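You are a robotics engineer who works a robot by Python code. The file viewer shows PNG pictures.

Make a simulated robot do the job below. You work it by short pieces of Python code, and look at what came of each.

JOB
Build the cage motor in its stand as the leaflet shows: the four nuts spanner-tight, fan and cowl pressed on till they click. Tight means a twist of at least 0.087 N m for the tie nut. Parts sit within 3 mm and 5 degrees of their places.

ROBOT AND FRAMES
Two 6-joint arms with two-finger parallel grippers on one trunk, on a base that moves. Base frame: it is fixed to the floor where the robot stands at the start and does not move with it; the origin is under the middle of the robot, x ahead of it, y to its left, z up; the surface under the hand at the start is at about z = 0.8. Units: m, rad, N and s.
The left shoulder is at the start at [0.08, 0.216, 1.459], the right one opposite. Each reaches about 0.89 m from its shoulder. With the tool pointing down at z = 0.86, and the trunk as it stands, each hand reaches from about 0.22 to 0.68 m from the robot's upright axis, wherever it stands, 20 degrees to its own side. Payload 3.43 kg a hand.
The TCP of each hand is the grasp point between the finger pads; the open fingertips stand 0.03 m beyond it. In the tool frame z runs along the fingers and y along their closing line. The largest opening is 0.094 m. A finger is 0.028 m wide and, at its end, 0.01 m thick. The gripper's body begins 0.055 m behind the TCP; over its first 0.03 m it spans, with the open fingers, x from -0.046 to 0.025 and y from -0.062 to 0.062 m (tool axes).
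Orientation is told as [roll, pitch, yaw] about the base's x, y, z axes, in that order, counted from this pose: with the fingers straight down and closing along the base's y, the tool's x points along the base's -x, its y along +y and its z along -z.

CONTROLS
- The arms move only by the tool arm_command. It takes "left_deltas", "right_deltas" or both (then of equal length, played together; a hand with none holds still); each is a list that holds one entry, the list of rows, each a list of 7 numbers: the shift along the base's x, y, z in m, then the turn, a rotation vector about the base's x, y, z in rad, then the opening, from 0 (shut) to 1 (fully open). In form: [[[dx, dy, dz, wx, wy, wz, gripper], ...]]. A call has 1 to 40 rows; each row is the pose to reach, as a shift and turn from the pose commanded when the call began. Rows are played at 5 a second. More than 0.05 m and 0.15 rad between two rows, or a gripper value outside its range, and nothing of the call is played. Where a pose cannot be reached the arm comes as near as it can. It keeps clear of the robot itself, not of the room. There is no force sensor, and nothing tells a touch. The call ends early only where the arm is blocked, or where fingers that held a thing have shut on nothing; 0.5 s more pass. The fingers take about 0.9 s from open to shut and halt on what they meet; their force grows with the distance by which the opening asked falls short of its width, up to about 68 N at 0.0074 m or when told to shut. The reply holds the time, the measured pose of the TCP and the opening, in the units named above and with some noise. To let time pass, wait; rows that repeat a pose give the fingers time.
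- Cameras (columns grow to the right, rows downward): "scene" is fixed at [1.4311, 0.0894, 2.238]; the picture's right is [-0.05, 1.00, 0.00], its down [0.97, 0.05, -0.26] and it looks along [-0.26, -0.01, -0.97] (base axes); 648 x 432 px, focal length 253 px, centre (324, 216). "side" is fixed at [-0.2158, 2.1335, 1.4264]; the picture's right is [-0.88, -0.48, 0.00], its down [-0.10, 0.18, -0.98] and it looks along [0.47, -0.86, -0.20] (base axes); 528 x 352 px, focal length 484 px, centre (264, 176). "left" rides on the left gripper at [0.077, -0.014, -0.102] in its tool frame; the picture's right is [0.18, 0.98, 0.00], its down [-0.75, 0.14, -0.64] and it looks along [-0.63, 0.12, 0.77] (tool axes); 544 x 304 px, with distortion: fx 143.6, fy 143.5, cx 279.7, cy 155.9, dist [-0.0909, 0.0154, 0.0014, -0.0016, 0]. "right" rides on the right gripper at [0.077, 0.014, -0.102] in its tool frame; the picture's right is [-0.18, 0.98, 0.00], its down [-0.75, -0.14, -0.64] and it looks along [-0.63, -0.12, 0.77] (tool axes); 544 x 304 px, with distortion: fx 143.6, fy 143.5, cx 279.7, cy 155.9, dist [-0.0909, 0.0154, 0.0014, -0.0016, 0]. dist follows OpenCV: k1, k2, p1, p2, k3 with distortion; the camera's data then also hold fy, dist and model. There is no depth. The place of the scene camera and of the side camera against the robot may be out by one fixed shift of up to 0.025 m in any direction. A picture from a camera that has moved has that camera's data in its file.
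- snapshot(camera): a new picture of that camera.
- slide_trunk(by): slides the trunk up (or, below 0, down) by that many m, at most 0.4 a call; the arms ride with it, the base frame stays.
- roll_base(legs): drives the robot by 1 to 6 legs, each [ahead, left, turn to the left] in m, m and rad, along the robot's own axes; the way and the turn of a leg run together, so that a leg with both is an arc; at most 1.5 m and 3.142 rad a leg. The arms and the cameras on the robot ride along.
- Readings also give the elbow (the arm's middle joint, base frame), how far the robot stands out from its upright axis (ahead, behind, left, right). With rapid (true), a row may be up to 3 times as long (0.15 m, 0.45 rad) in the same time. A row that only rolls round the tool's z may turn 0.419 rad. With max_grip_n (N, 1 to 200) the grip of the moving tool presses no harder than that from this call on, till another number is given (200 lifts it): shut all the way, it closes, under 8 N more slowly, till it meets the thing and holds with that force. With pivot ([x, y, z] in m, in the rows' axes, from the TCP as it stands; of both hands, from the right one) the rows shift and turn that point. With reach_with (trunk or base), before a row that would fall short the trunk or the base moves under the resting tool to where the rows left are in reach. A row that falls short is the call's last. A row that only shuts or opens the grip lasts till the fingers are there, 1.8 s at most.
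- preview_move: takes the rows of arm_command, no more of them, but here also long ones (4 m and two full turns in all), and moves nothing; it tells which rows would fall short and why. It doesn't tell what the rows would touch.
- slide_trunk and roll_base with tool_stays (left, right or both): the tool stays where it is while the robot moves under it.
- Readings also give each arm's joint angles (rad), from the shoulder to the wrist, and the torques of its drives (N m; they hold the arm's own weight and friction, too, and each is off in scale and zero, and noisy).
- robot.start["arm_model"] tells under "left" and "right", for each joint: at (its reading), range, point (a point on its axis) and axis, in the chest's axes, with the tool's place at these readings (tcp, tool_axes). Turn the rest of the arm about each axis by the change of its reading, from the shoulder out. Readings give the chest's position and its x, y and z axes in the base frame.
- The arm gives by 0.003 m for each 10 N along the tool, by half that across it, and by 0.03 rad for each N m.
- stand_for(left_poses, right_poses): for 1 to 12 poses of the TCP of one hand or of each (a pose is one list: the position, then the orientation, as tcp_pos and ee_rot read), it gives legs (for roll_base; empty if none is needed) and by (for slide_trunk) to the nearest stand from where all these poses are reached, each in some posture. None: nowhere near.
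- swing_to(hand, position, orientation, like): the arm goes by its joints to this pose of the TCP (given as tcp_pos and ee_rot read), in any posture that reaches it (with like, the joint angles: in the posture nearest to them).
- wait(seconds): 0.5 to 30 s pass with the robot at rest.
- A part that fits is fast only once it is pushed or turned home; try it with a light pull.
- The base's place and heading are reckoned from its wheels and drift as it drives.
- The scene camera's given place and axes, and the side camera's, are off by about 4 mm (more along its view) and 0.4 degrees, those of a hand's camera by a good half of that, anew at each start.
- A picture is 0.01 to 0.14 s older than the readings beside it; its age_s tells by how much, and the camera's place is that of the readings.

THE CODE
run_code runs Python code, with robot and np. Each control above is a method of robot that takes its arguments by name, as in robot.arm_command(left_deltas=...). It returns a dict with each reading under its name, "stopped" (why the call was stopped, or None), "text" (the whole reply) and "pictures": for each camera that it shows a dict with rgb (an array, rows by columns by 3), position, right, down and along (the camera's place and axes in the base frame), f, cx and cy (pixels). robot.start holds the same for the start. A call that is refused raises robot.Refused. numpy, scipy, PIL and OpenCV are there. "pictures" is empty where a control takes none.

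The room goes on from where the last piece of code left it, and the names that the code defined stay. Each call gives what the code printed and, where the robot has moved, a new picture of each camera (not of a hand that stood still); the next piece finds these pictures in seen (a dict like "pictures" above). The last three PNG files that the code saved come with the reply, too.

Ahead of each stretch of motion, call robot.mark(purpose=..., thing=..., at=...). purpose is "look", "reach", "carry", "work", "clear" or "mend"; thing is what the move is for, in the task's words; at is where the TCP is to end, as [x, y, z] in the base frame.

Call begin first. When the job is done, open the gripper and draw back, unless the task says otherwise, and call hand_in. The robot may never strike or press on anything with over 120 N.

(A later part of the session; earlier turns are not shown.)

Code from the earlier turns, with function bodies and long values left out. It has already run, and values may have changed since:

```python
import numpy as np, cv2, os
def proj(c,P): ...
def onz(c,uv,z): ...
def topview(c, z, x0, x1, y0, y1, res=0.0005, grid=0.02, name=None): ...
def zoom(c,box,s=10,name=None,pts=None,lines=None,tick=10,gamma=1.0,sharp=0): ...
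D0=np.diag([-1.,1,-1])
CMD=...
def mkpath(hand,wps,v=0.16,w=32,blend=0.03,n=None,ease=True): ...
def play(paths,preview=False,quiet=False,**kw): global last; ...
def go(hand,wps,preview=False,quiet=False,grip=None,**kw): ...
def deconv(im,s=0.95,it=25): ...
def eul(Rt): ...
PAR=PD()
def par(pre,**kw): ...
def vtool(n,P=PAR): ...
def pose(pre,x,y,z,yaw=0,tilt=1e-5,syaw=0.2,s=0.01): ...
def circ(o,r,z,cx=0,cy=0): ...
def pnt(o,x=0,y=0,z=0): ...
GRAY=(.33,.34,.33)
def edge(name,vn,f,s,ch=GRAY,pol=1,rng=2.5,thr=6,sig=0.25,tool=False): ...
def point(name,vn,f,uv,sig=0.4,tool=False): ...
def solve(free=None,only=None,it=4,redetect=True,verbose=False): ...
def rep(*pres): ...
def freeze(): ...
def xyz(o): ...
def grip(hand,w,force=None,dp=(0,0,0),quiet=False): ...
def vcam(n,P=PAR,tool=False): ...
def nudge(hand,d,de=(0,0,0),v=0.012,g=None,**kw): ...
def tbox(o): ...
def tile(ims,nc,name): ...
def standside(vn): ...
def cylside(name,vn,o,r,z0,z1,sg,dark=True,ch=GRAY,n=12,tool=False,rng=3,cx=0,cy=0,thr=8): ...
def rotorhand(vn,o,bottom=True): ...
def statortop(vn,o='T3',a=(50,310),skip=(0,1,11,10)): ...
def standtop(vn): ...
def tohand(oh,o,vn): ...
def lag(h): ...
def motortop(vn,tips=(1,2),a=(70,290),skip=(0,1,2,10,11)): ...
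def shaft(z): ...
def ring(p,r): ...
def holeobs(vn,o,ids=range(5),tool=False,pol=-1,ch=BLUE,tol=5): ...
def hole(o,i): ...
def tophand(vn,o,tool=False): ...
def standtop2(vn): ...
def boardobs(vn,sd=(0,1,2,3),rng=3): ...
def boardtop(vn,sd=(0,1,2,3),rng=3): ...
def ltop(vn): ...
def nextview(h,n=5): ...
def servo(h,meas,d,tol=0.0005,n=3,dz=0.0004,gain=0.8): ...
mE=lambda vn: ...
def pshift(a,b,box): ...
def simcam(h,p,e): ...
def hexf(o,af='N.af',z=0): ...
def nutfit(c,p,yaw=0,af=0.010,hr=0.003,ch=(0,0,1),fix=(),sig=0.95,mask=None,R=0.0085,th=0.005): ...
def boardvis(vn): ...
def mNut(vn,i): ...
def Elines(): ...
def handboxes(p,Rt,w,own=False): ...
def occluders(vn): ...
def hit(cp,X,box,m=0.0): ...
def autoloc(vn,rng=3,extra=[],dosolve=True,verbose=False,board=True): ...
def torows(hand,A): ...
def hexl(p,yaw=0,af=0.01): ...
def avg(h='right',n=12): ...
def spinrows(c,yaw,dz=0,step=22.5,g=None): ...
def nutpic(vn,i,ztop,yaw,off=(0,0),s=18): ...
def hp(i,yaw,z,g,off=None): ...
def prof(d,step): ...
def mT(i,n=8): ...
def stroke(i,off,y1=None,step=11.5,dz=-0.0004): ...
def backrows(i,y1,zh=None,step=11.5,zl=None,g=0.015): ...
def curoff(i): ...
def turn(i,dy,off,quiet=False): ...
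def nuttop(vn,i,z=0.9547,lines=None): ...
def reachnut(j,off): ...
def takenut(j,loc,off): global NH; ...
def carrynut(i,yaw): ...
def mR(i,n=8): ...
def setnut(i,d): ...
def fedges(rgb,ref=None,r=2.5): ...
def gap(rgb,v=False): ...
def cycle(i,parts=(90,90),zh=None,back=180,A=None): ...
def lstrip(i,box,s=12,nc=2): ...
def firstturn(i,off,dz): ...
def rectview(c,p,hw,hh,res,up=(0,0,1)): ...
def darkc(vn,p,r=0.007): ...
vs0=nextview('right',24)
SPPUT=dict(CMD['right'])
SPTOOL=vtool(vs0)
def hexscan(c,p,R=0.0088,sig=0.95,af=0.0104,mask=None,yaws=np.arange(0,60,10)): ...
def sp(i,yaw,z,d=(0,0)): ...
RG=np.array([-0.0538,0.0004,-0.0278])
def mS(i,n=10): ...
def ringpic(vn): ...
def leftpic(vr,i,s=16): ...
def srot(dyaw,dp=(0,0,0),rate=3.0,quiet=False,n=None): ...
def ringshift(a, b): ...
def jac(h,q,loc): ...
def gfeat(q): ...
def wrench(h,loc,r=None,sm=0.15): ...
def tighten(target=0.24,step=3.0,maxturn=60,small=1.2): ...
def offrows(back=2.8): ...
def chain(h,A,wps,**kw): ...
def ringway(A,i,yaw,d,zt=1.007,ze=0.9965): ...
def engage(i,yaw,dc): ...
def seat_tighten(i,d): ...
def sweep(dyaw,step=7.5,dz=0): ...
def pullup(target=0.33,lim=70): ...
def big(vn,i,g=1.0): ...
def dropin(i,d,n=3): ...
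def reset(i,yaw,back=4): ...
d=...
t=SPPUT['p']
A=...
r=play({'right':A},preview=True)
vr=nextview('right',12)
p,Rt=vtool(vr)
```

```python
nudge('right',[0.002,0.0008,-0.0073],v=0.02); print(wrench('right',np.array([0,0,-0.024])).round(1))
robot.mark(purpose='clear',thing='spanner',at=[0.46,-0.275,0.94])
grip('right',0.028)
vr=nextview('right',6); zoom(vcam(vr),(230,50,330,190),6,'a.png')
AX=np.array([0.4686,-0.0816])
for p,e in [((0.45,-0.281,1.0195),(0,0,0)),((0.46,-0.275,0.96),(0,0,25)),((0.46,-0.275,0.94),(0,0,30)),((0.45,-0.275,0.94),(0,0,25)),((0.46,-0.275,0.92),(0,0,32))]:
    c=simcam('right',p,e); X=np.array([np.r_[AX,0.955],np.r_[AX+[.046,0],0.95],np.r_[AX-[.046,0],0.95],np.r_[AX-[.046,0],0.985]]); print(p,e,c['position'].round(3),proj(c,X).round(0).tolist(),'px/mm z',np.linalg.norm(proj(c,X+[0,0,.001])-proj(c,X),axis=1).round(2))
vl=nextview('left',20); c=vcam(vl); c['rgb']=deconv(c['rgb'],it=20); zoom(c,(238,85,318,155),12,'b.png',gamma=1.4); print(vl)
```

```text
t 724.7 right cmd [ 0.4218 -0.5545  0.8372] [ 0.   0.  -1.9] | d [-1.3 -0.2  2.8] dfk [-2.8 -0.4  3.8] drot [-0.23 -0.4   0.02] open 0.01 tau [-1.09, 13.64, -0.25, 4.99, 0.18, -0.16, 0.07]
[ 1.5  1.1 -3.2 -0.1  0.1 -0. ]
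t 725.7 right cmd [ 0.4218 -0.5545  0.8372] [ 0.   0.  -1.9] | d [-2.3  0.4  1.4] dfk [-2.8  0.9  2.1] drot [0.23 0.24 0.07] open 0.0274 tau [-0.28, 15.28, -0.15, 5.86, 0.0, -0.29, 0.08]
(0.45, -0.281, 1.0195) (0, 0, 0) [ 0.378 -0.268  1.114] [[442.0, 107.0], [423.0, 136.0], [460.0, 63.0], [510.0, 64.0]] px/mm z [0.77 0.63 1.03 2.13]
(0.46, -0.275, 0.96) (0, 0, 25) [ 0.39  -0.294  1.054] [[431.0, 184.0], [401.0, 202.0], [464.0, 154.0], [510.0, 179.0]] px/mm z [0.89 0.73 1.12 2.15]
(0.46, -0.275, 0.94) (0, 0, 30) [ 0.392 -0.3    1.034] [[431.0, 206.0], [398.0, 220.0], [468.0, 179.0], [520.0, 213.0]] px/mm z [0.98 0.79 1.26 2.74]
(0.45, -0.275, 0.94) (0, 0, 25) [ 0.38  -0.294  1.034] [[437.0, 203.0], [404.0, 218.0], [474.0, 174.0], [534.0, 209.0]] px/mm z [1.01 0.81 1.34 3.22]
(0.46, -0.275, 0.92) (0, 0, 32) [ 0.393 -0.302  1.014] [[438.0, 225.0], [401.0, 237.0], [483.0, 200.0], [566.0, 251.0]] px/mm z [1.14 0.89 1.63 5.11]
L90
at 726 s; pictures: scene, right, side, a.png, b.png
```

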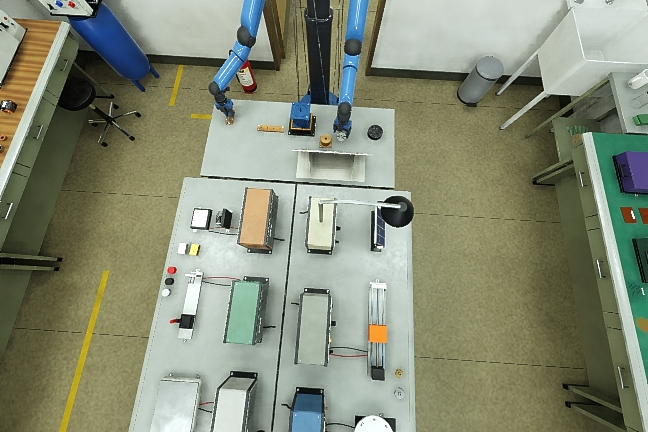

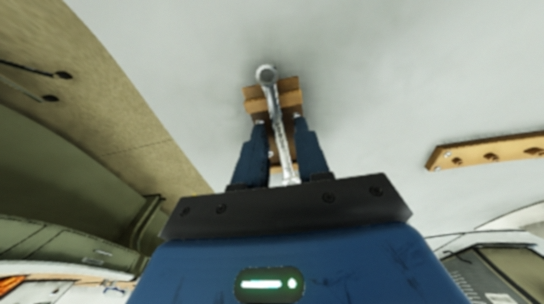

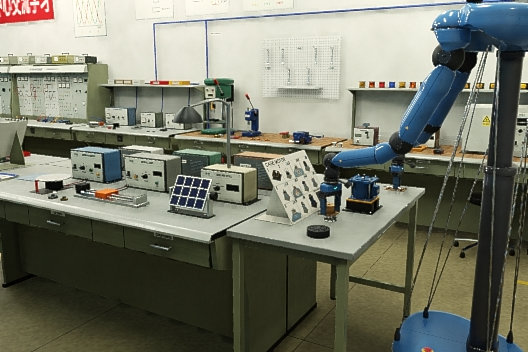

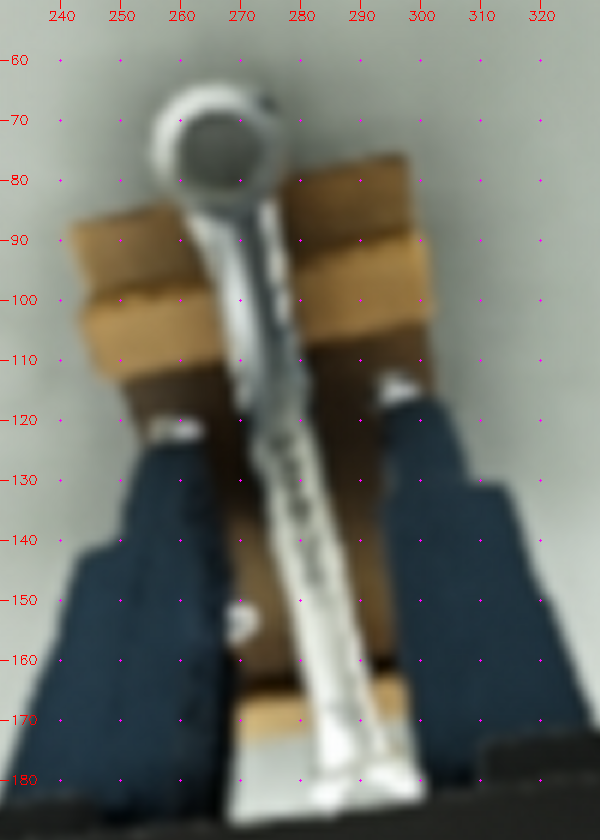

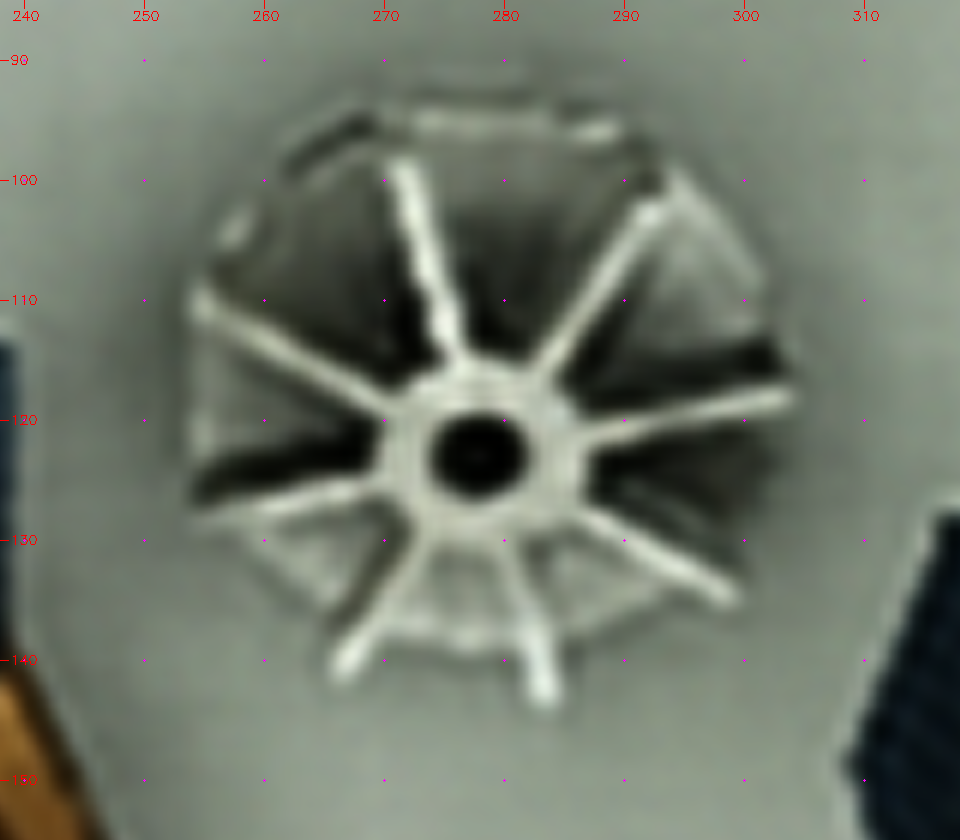

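```python
c=CMD['right']
go('right',[(c['p']+[0,0,0.04],None,None),((0.46,-0.275,0.95),(0,0,27),None)],v=0.16)
vr=nextview('right',20); autoloc(vr); RV0=vr; print(vr); rep('v'+vr)
autoloc('L90',verbose=True); rep('vL90')
pose('N0',0.536,0.174,0.8135,-1); par('N',r=(0.030,0.003),h=(0.0135,0.003))
for vn in ['L90','L85','R56','R123','L43']:
    c,u,q=darkc(vn,(0.536,0.174,0.8135),r=0.0075); point('N0c',vn,pnt('N0'),u,0.25); print(vn,q)
c=vcam('L90')
for uv in [(271.3,98.3),(292.8,101.8),(304.5,118),(299.5,135.3),(283.4,143.8),(266,142),(253.5,128),(254,110)]:
    q=onz(c,np.array([uv]),0.8135)[0]-xyz('N0'); k=int(round(np.degrees(np.arctan2(q[1],q[0]))/45))%8; a=np.radians(45*k)
    point('N0b%d'%k,'L90',pnt('N0',lambda P,a=a:P['N.r']*np.cos(a),lambda P,a=a:P['N.r']*np.sin(a)),uv,0.4)
for vn in ['R56','R123']: edge('N0d',vn,circ('N0','N.r',lambda P:-P['N.h']),np.linspace(0.66,0.82,10),GRAY,-1,2.5,thr=4)
solve(free=['N0.','N.','vL90.'],only=['N0','L90:'],verbose=['N0']); rep('N0','N','vL90'); freeze()
p,Rt=vtool('L90'); print('fan in hand',(Rt@D0).T@(xyz('N0')-p)*1000,(p-CMD['left']['p'])*1000)
c=vcam(vr); c['rgb']=deconv(c['rgb'],it=15); zoom(c,(370,130,544,240),6,'a.png',lines=[ring(np.r_[AX,z],r) for z,r in [(0.9545,0.006),(0.970,0.004)]]);
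```

```text
t 728.7 right cmd [ 0.46  -0.275  0.95 ] [ 0.  0. 27.] | d [-1.4 -1.3  2.2] dfk [-1.7 -2.2  4.2] drot [-0.12  0.01 -0.32] open 0.0274 tau [0.02, 8.9, -0.21, 7.24, 0.09, -0.25, 0.07]
R185
vR185 x=0.21(0.17) y=-0.09(0.22) z=0.33(0.17) a=-0.02(0.06) b=-0.09(0.05) c=0.06(0.04)
L90:S0ro0 n6 0.07; L90:S0ro1 n13 0.64; L90:S0ri1 n12 0.43; L90:S0bp1 n18 0.11
vL90 x=-0.60(0.27) y=0.29(0.27) z=-0.01(0.24) a=0.04(0.06) b=-0.03(0.06) c=-0.09(0.06)
L90 [0.5372 0.1737 0.8135]
L85 [0.5368 0.1743 0.8135]
R56 [0.5388 0.1741 0.8135]
R123 [0.5375 0.1733 0.8135]
L43 [0.5375 0.1743 0.8135]
L90:N0c n2 0.21; L85:N0c n2 0.24; R56:N0c n2 0.60; R123:N0c n2 0.06; L43:N0c n2 0.19; L90:N0b4 n2 0.39; L90:N0b3 n2 0.39; L90:N0b2 n2 0.29; L90:N0b1 n2 0.32; L90:N0b0 n2 0.20; L90:N0b7 n2 0.39; L90:N0b6 n2 0.42; L90:N0b5 n2 0.39; R56:N0d n10 0.29; R123:N0d n10 0.33
N0 x=537.63(0.17) y=173.84(0.23) z=813.16(0.29) c=0.21(0.35)
N r=30.06(0.20) h=14.83(0.36)
vL90 x=-0.65(0.23) y=0.34(0.25) z=-0.04(0.23) a=0.03(0.06) b=-0.03(0.06) c=-0.08(0.05)
fan in hand [  0.7269   1.3486 -51.293 ] [ 0.2638 -1.1174  2.4475]
at 729 s; pictures: scene, right, side, a.png
```

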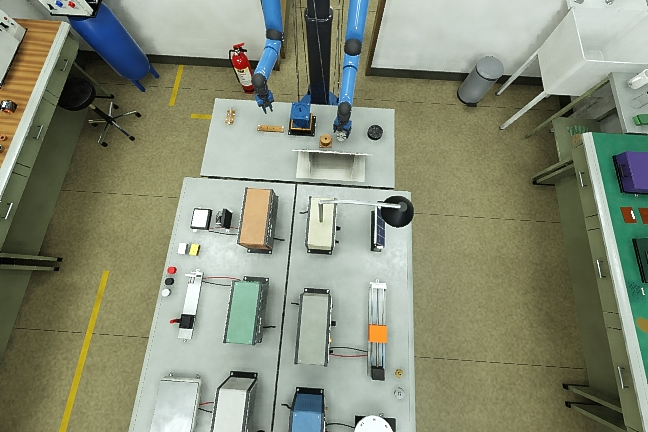

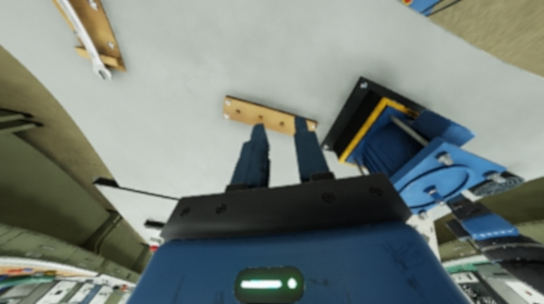

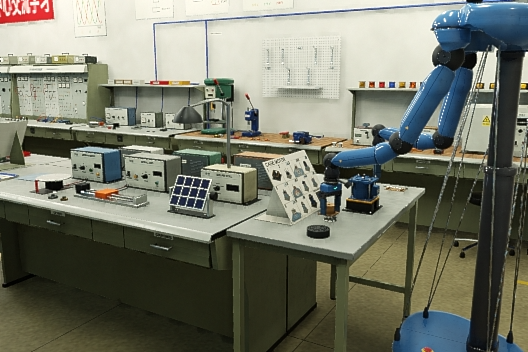

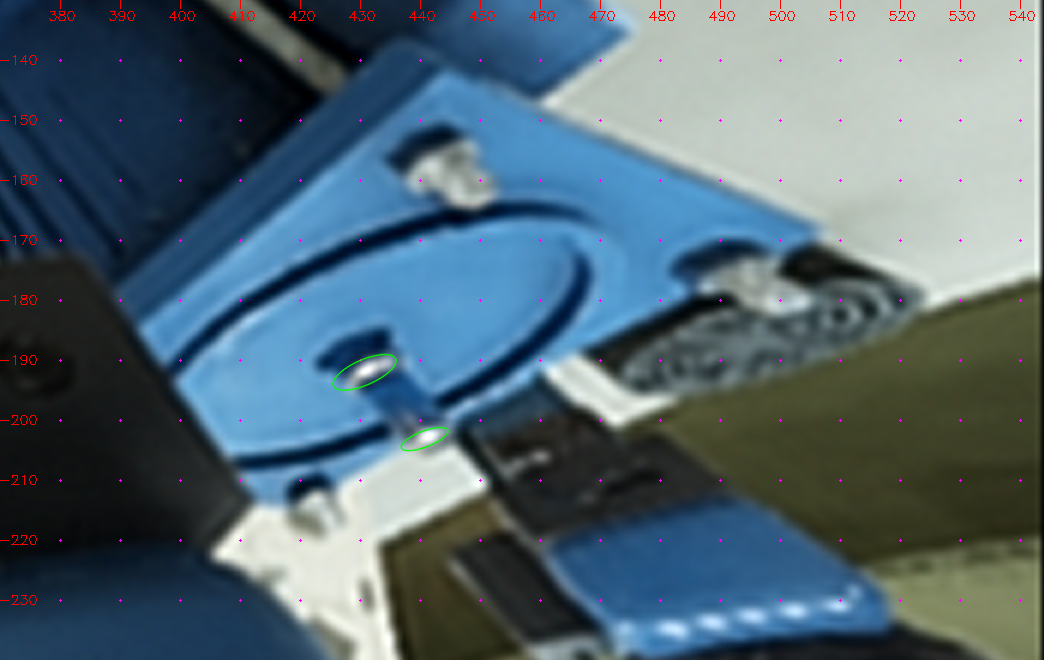

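```python
robot.mark(purpose='reach',thing='fan',at=[0.5374,0.1748,0.8335])
go('left',[((0.5373,0.1748,0.8325),(0,0,-22.3),0.072)],v=0.06)
vl=nextview('left',16); autoloc(vl)
c,u,q=darkc(vl,xyz('N0'),r=0.0075); point('N0c',vl,pnt('N0'),u,0.15); solve(free=['v'+vl+'.'],only=[vl+':']); p,Rt=vtool(vl)
print(vl,'fan in hand',(Rt@D0).T@(xyz('N0')-p)*1000,(p-CMD['left']['p'])*1000,eul(Rt))
c=vcam(vl); c['rgb']=deconv(c['rgb'],it=15); zoom(c,(220,85,340,170),8,'a.png',gamma=1.2);
```

```text
t 730.0 left cmd [0.5373 0.1748 0.8325] [  0.    0.  -22.3] | d [-0.2 -0.7 -0.6] dfk [-1.1  0.4  1.6] drot [-0.    0.    0.12] open 0.072 tau [0.21, 15.67, -0.71, 5.27, 0.1, -0.1, 0.02]
L91 fan in hand [  0.4362   0.5069 -20.7441] [-0.2797 -1.2858  1.4021] [  0.0657  -0.0273 -22.3251]
at 730 s; pictures: scene, left, side, a.png
```

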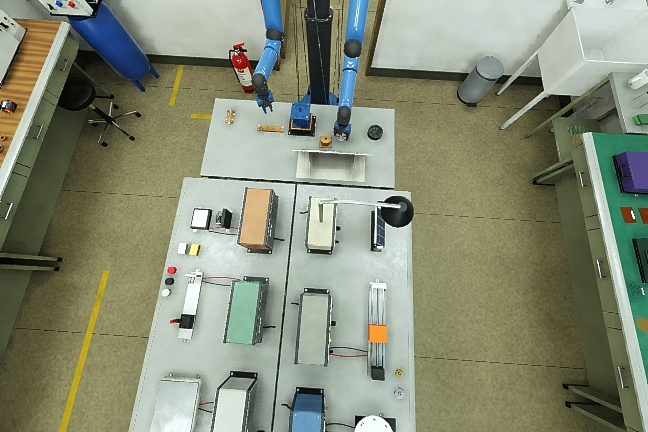

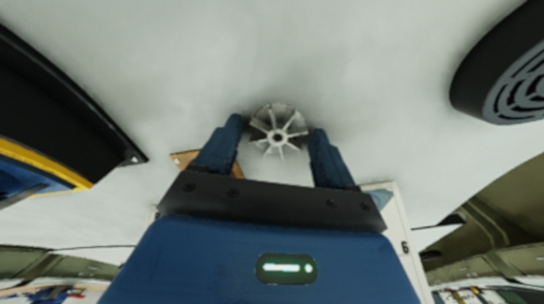

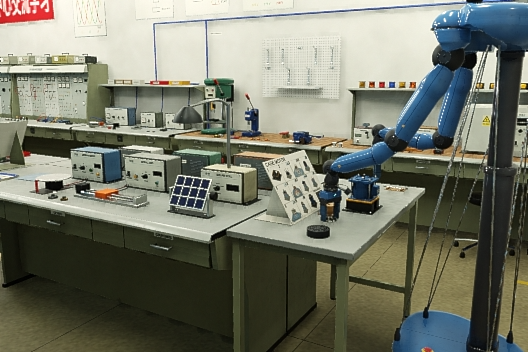

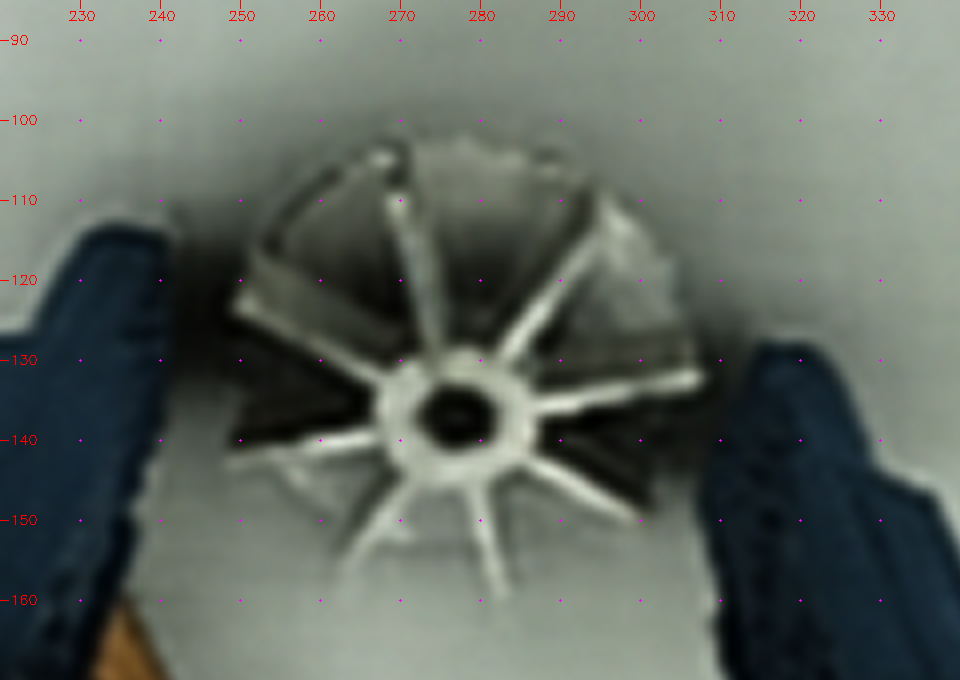

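```python
grip('left',0,force=40,dp=(0.0003,0.0002,0.0005))
vl=nextview('left',16); autoloc(vl); p,Rt=vtool(vl); zf=PAR['N0.z']-p[2]; print(vl,zf)
def fanhole(vn,z):
    c=vcam(vn,tool='H'); p=np.array([0,0,z]); r=0.0075
    for it in range(4):
        t=topview(c,p[2],p[0]-r,p[0]+r,p[1]-r,p[1]+r,res=0.0002,grid=0).astype(float).mean(2); n,m=t.shape
        X,Y=np.meshgrid(p[0]+r-np.arange(n)*0.0002,p[1]+r-np.arange(m)*0.0002,indexing='ij'); k=np.hypot(X-p[0],Y-p[1])<r*0.93
        lo,hi=np.percentile(t[k],[5,90]); w=np.clip((0.35*lo+0.65*hi-t)/(0.3*(hi-lo)),0,1)*k; p[:2]=(w*X).sum()/w.sum(),(w*Y).sum()/w.sum()
    return p
FH=fanhole(vl,zf); print(FH*1000); vf0=vl
c=vcam(vl); c['rgb']=deconv(c['rgb'],it=15); zoom(c,(220,85,340,170),8,'a.png',gamma=1.0);
```

```text
t 731.2 left cmd [0.5376 0.175  0.833 ] [  0.    0.  -22.3] | d [0.1 0.8 1.8] dfk [-1.2  0.3  2.2] drot [0.01 0.12 0.12] open 0.0541 tau [-0.42, 15.47, -0.78, 5.64, 0.08, -0.03, 0.12]
L92 -0.022183953765581466
[  0.4245  -0.2043 -22.184 ]
at 731 s; pictures: scene, left, side, a.png
```

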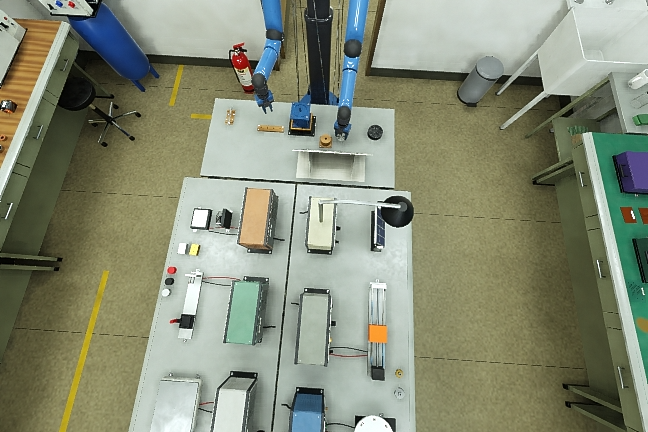

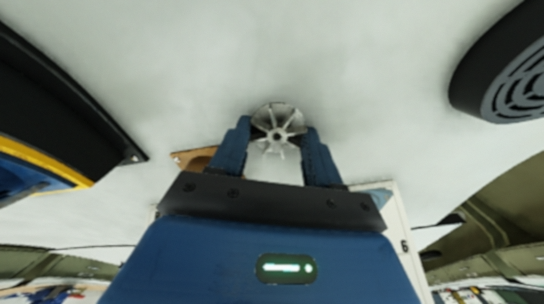

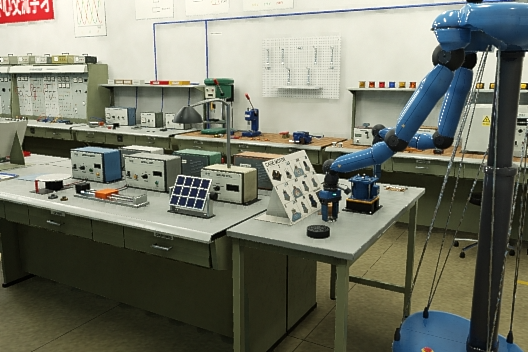

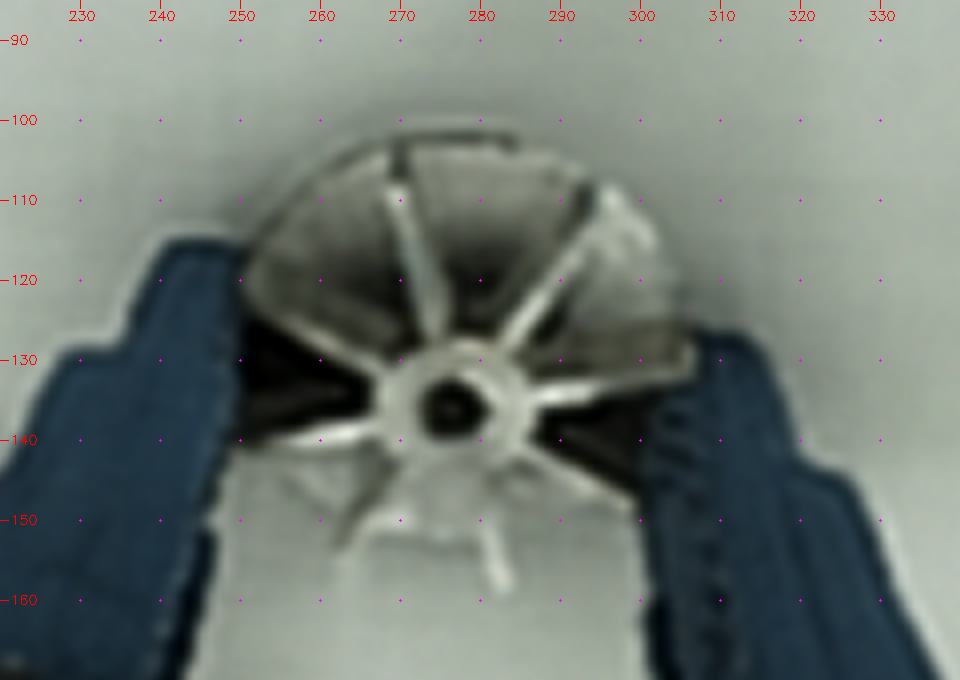

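```python
FH=np.array([0.0003,0.0,-0.0360])
robot.mark(purpose='carry',thing='fan',at=[0.4686,-0.0816,0.9905])
c=CMD['left']
A=mkpath('left',[(c['p']+[0,0,0.04],None,None),((0.50,0.09,1.02),None,None),((AX[0]-0.0007,AX[1]+0.0008,1.022),None,None),((AX[0]-0.0007,AX[1]+0.0008,1.009),None,None)],v=0.15,blend=0.015)
r=play({'left':A},preview=True); assert 'every row' in r['text']
play({'left':A})
SH=np.r_[AX,0.970]
def mF():
    vn=nextview('left',10); autoloc(vn); p,Rt=vtool(vn); d=p+Rt@D0@FH-SH
    print(vn,'fan bottom - shaft top',(d*1000).round(2),'tcp-cmd',((p-CMD['left']['p'])*1000).round(2),'tool',eul(Rt).round(2),'hole',(fanhole(vn,-0.022)*1000).round(2),'F',wrench('left',FH).round(1)[:3]); return vn,d
def fanpic(vl):
    vr=nextview('right',16); autoloc(vr); p,Rt=vtool(vl); b=p+Rt@D0@FH; c=vcam(vr); c['rgb']=deconv(c['rgb'],it=15)
    tile([zoom(c,(400,170,490,235),10,lines=L) for L in (None,[ring(b,0.03),ring(SH,0.004),ring(np.r_[SH[:2],0.9545],0.006)])],1,'a.png'); return vr
vl,d=mF(); vr=fanpic(vl)
ims=[]
for vn in ['L44','R142','R182','R166','R185','R146']:
    c=vcam(vn); c['rgb']=deconv(c['rgb'],it=15); ims.append(topview(c,0.970,AX[0]-.01,AX[0]+.01,AX[1]-.01,AX[1]+.01,res=0.000066,grid=0.005)[:300,:300])
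tile(ims,3,'b.png')
```

```text
16 every row is in reach
t 734.7 left cmd [ 0.4679 -0.0808  1.009 ] [  0.    0.  -22.3] | d [ 0.3 -0.1  0.1] dfk [0.5 0.9 1.3] drot [0.1  0.13 0.18] open 0.0541 tau [0.53, 16.43, -0.25, 6.57, 0.2, -0.13, 0.07]
L93 fan bottom - shaft top [ 1.02 -1.3   3.5 ] tcp-cmd [ 1.52 -2.01  0.51] tool [ -0.01   0.13 -22.1 ] hole [  0.56  -0.1  -22.  ] F [-0.2  0.5  0.9]
at 735 s; pictures: scene, left, side, a.png, b.png
```

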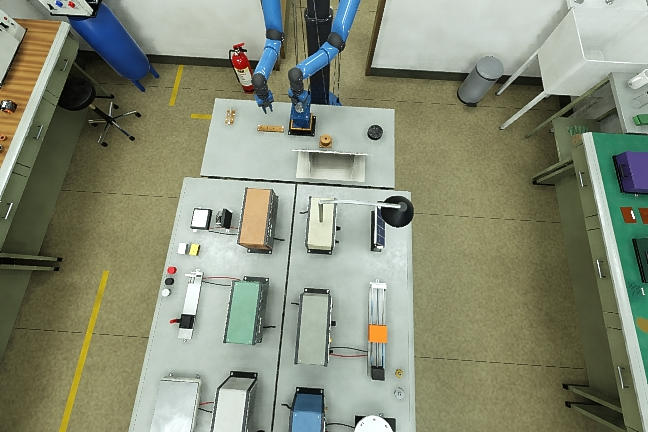

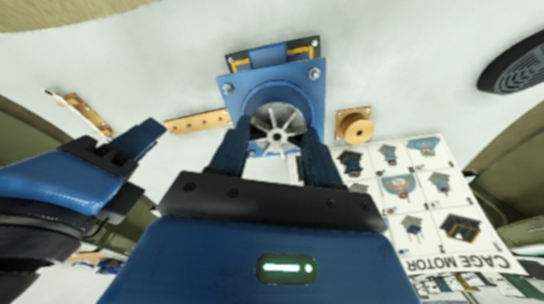

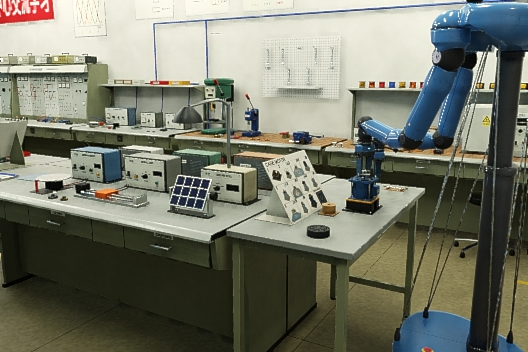

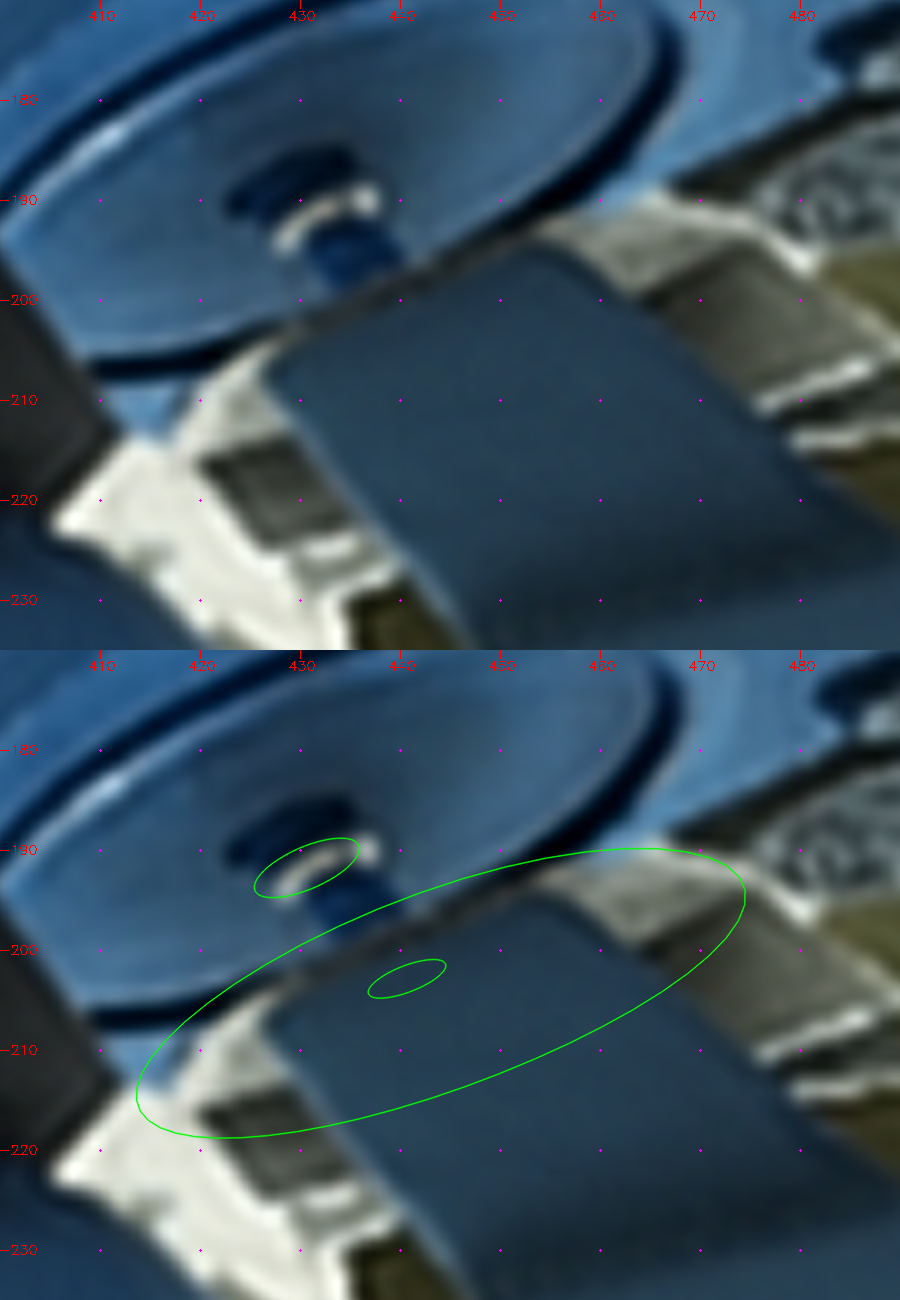

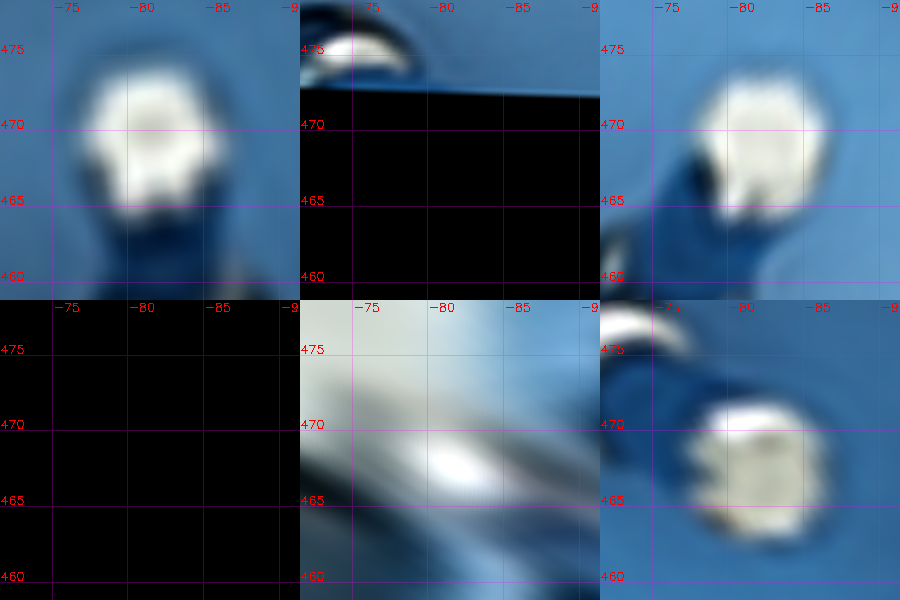

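```python
SH=np.array([0.4686,-0.0817,0.9705]); FH=np.array([0.0004,0.0,-0.0353])
nudge('left',[-0.0008,0.0008,-0.0022],v=0.01); vl,d=mF()
if np.hypot(d[0],d[1])>0.0007:
    nudge('left',[-0.6*d[0],-0.6*d[1],-0.0006],v=0.01); vl,d=mF()
if np.hypot(d[0],d[1])<0.001:
    nudge('left',[-0.3*d[0],-0.3*d[1],-0.0045-d[2]],v=0.01); vl,d=mF()
vr=fanpic(vl)
```

```text
t 735.8 left cmd [ 0.4671 -0.08    1.0068] [  0.    0.  -22.3] | d [-1.1 -0.6  0.8] dfk [-1.1 -0.   2. ] drot [0.08 0.09 0.13] open 0.0541 tau [0.32, 16.0, -0.87, 6.5, 0.07, -0.16, 0.07]
L94 fan bottom - shaft top [-1.16 -1.07  2.33] tcp-cmd [ 0.05 -2.65  1.33] tool [ -0.     0.15 -22.14] hole [  0.52  -0.09 -22.  ] F [-0.4  0.7  0.6]
t 736.6 left cmd [ 0.4678 -0.0794  1.0062] [  0.    0.  -22.3] | d [ 0.7 -0.9  0.2] dfk [-0.3  0.   1.6] drot [0.07 0.09 0.13] open 0.0541 tau [-0.25, 17.33, -0.74, 5.92, 0.12, -0.15, 0.13]
L95 fan bottom - shaft top [-0.09 -0.29  1.61] tcp-cmd [ 0.4  -2.5   1.21] tool [ -0.01   0.09 -22.15] hole [  0.42  -0.12 -22.  ] F [ 0.  -0.6  0.9]
t 738.3 left cmd [ 0.4678 -0.0793  1.0001] [  0.    0.  -22.3] | d [-0.6  0.1  0.3] dfk [-0.3 -0.6  2.5] drot [-0.08  0.07  0.1 ] open 0.0541 tau [-0.38, 17.03, -0.7, 5.78, -0.03, -0.29, 0.09]
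L96 fan bottom - shaft top [ 0.05 -0.21 -4.27] tcp-cmd [ 0.54 -2.44  1.44] tool [ -0.12   0.09 -22.18] hole [  0.4   -0.13 -22.  ] F [-0.3 -0.   0.9]
at 738 s; pictures: scene, left, side, a.png
```

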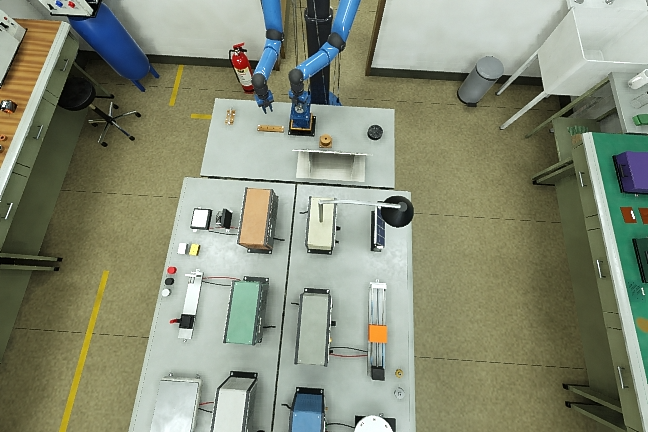

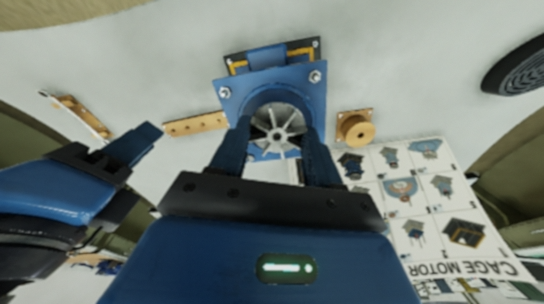

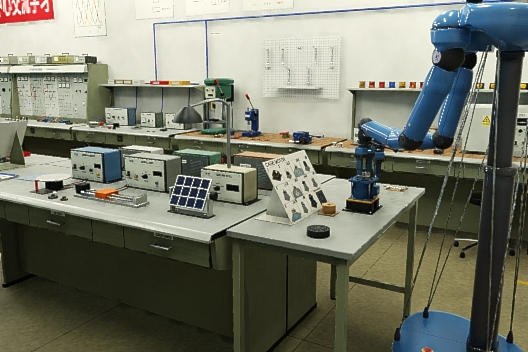

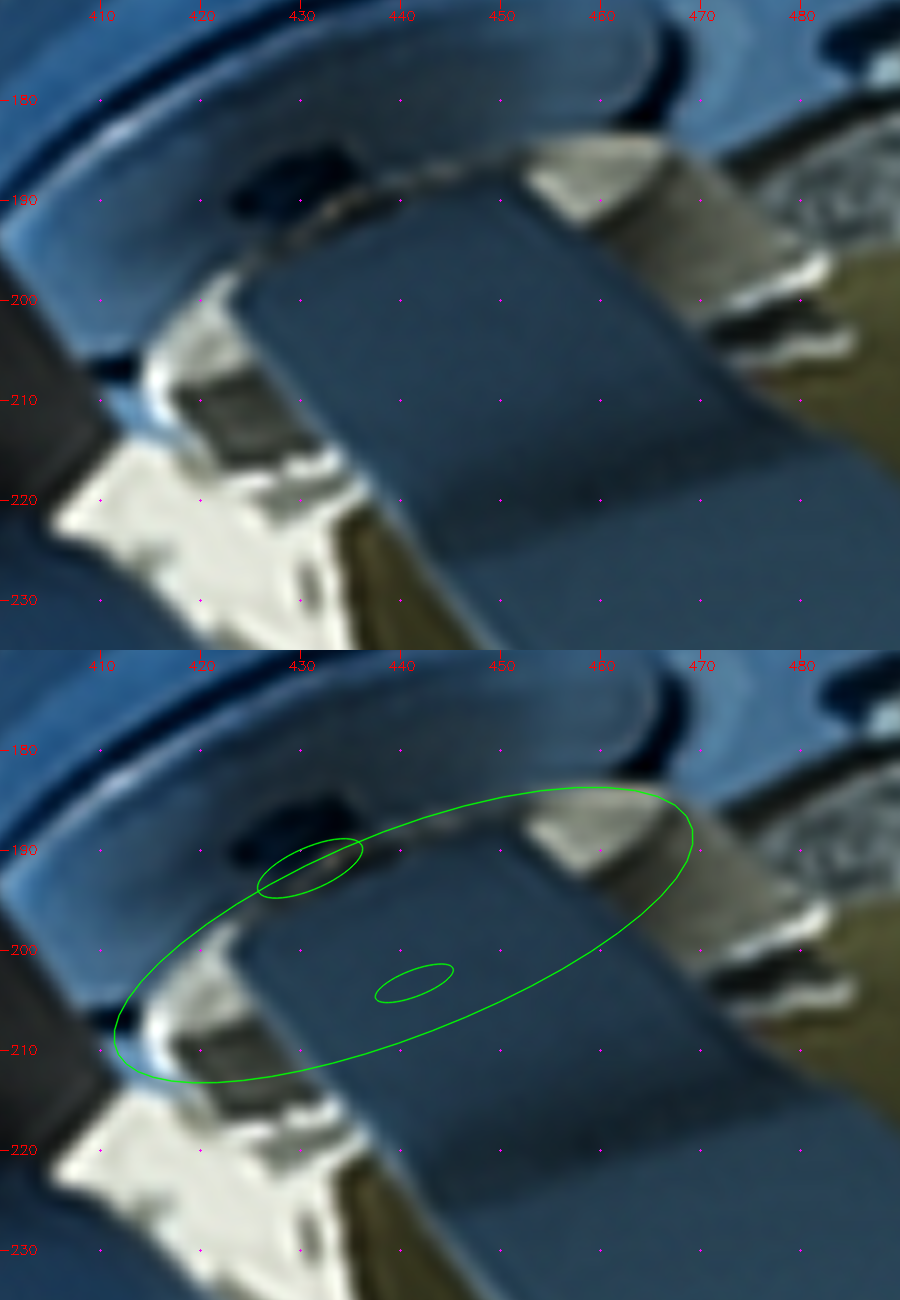

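```python
robot.mark(purpose='work',thing='fan',at=[0.4678,-0.0793,0.9885])
nudge('left',[0,0,-0.012],v=0.012); vl,d=mF()
for k in range(3):
    if wrench('left',FH)[2]<-22: break
    nudge('left',[0,0,-0.004],v=0.012); vl,d=mF()
vr=fanpic(vl); c=vcam(vl); c['rgb']=deconv(c['rgb'],it=15); zoom(c,(220,85,340,170),8,'b.png');
```

```text
t 740.0 left cmd [ 0.4678 -0.0793  0.9881] [  0.    0.  -22.3] | d [ 0.2 -1.3  4.6] dfk [ 0.3 -0.6  5.1] drot [-0.15  0.04  0.21] open 0.0541 tau [0.81, 14.54, -0.75, 3.94, -0.22, -0.25, 0.07]
L97 fan bottom - shaft top [  0.55  -1.   -13.23] tcp-cmd [ 1.01 -3.19  4.48] tool [ -0.16   0.03 -22.14] hole [  1.41  -1.04 -22.  ] F [ 1.   1.1 -4.6]
t 741.1 left cmd [ 0.4678 -0.0793  0.9841] [  0.    0.  -22.3] | d [-0.  -1.1  8.6] dfk [-0.9 -1.3  8.5] drot [-0.17 -0.01  0.1 ] open 0.0541 tau [0.99, 10.48, -0.53, 1.66, -0.21, -0.33, 0.0]
L98 fan bottom - shaft top [  0.54  -0.87 -13.48] tcp-cmd [ 0.94 -3.06  8.23] tool [ -0.13  -0.06 -22.15] hole [  1.29  -0.91 -22.  ] F [  0.7   1.6 -12.1]
t 742.2 left cmd [ 0.4678 -0.0793  0.9801] [  0.    0.  -22.3] | d [ 0.1 -1.2 12.5] dfk [-0.5 -1.7 10.8] drot [-0.11  0.02  0.16] open 0.0541 tau [1.04, 6.24, -0.77, -0.53, -0.24, 0.24, 0.05]
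L99 fan bottom - shaft top [  0.7   -0.97 -13.68] tcp-cmd [ 1.14 -3.19 12.03] tool [ -0.1    0.02 -22.16] hole [  1.33  -0.91 -22.  ] F [  2.1   0.6 -22. ]
t 743.0 left cmd [ 0.4678 -0.0793  0.9761] [  0.    0.  -22.3] | d [ 0.1 -1.5 16.5] dfk [-0.3 -1.7 16.7] drot [-0.19  0.09  0.03] open 0.0541 tau [0.63, 4.08, -1.03, -2.11, -0.21, 0.5, 0.07]
L100 fan bottom - shaft top [  0.71  -1.26 -13.59] tcp-cmd [ 1.17 -3.48 16.12] tool [ -0.11   0.04 -22.17] hole [  1.42  -0.83 -22.  ] F [  2.6  -0.5 -27.7]
at 743 s; pictures: scene, left, side, a.png, b.png
```

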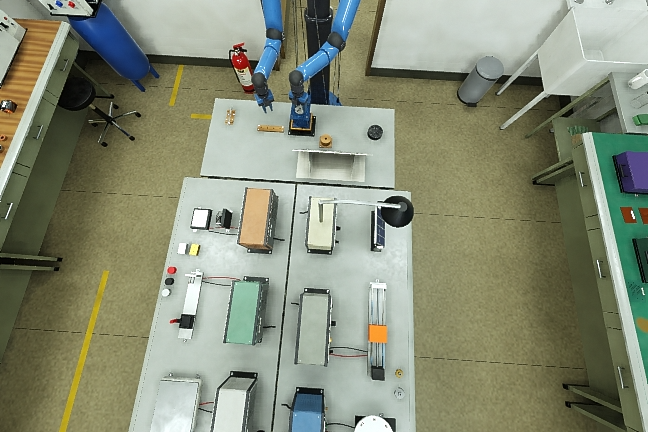

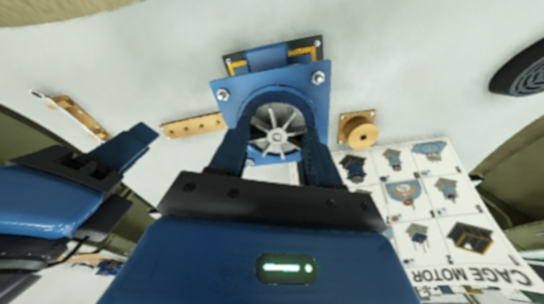

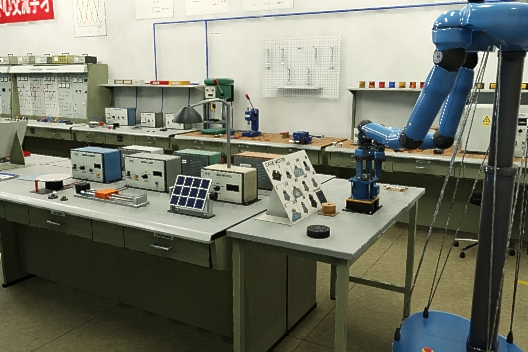

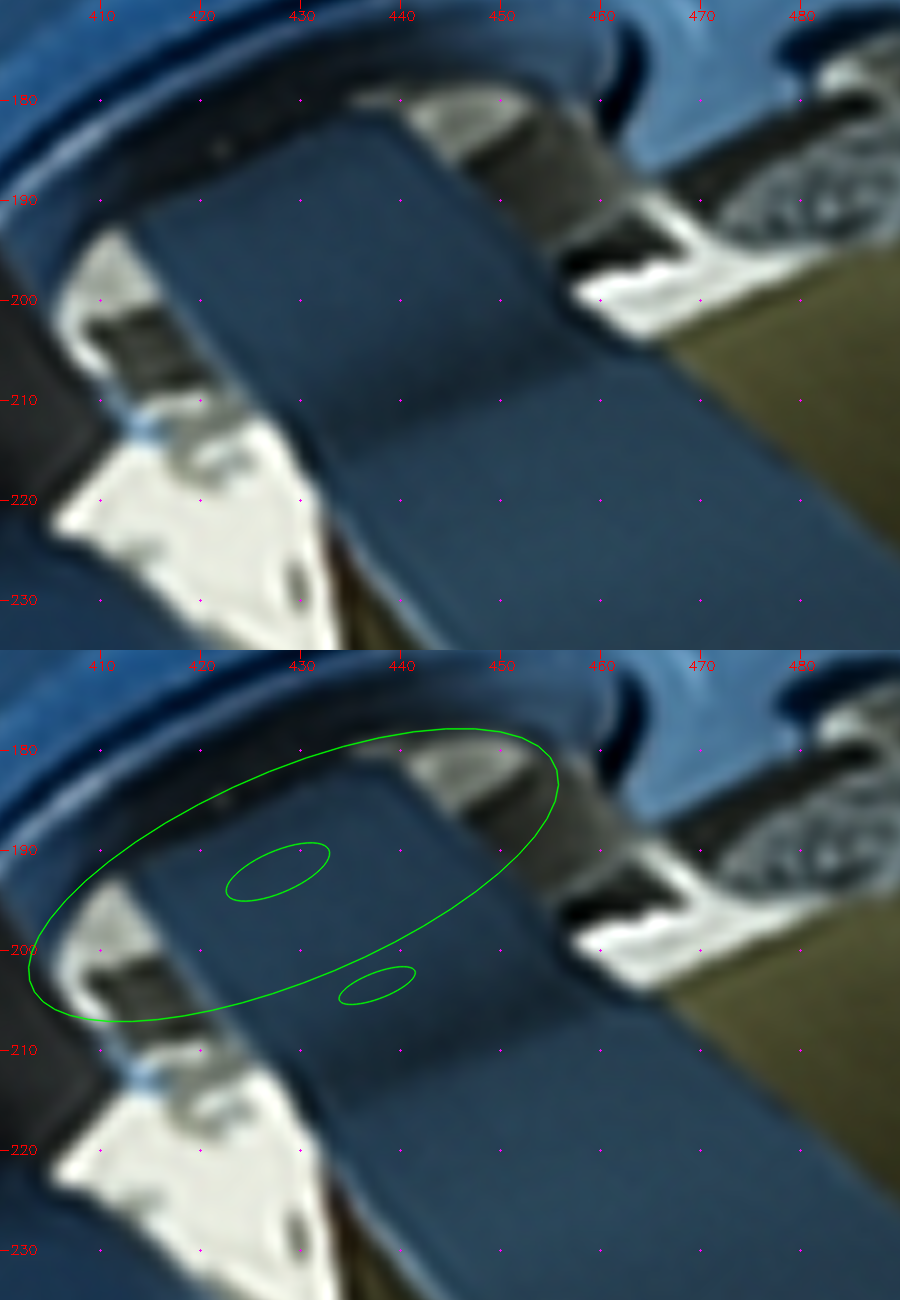

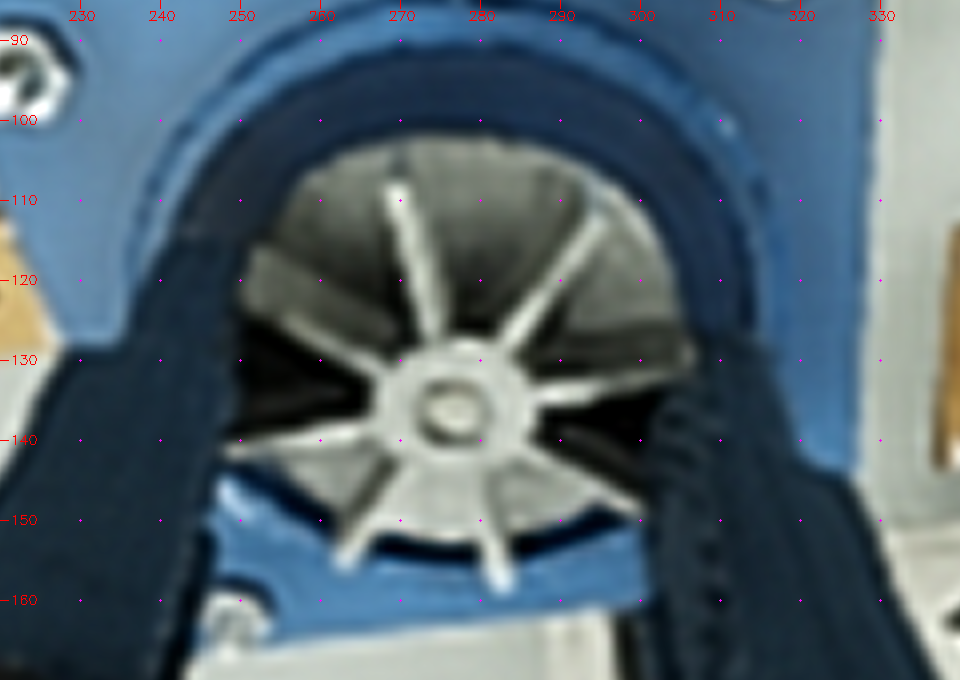

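```python
nudge('left',[0,0,-0.005],v=0.012); vl,d=mF()
go('left',[((0.4679,-0.0796,0.9955),None,None)],v=0.02); vl,d=mF()
c=vcam(vl); c['rgb']=deconv(c['rgb'],it=15); zoom(c,(220,85,340,170),8,'b.png');
```

```text
t 744.1 left cmd [ 0.4678 -0.0793  0.9711] [  0.    0.  -22.3] | d [ 0.1 -1.9 19.8] dfk [-0.4 -1.2 21. ] drot [-0.01 -0.33  0.1 ] open 0.0541 tau [-1.26, -0.67, -0.67, -5.07, 0.54, 0.74, 0.05]
L101 fan bottom - shaft top [  0.69  -1.97 -13.67] tcp-cmd [ 0.86 -4.2  21.04] tool [  0.06  -0.38 -22.08] hole [  0.81   0.22 -22.  ] F [  1.3  -3.7 -38.1]
t 746.3 left cmd [ 0.4679 -0.0796  0.9955] [  0.    0.  -22.3] | d [ 0.3 -0.5  2.4] dfk [-0.5  0.9  1.5] drot [-0.   -0.02  0.13] open 0.0541 tau [0.15, 16.15, -0.68, 5.85, 0.08, -0.67, 0.03]
L102 fan bottom - shaft top [ 0.07 -0.25 -8.05] tcp-cmd [ 0.41 -2.17  2.25] tool [ -0.04   0.   -22.11] hole [  0.6  -0.1 -22. ] F [-1.5  1.4  1.6]
at 746 s; pictures: scene, left, side, b.png
```

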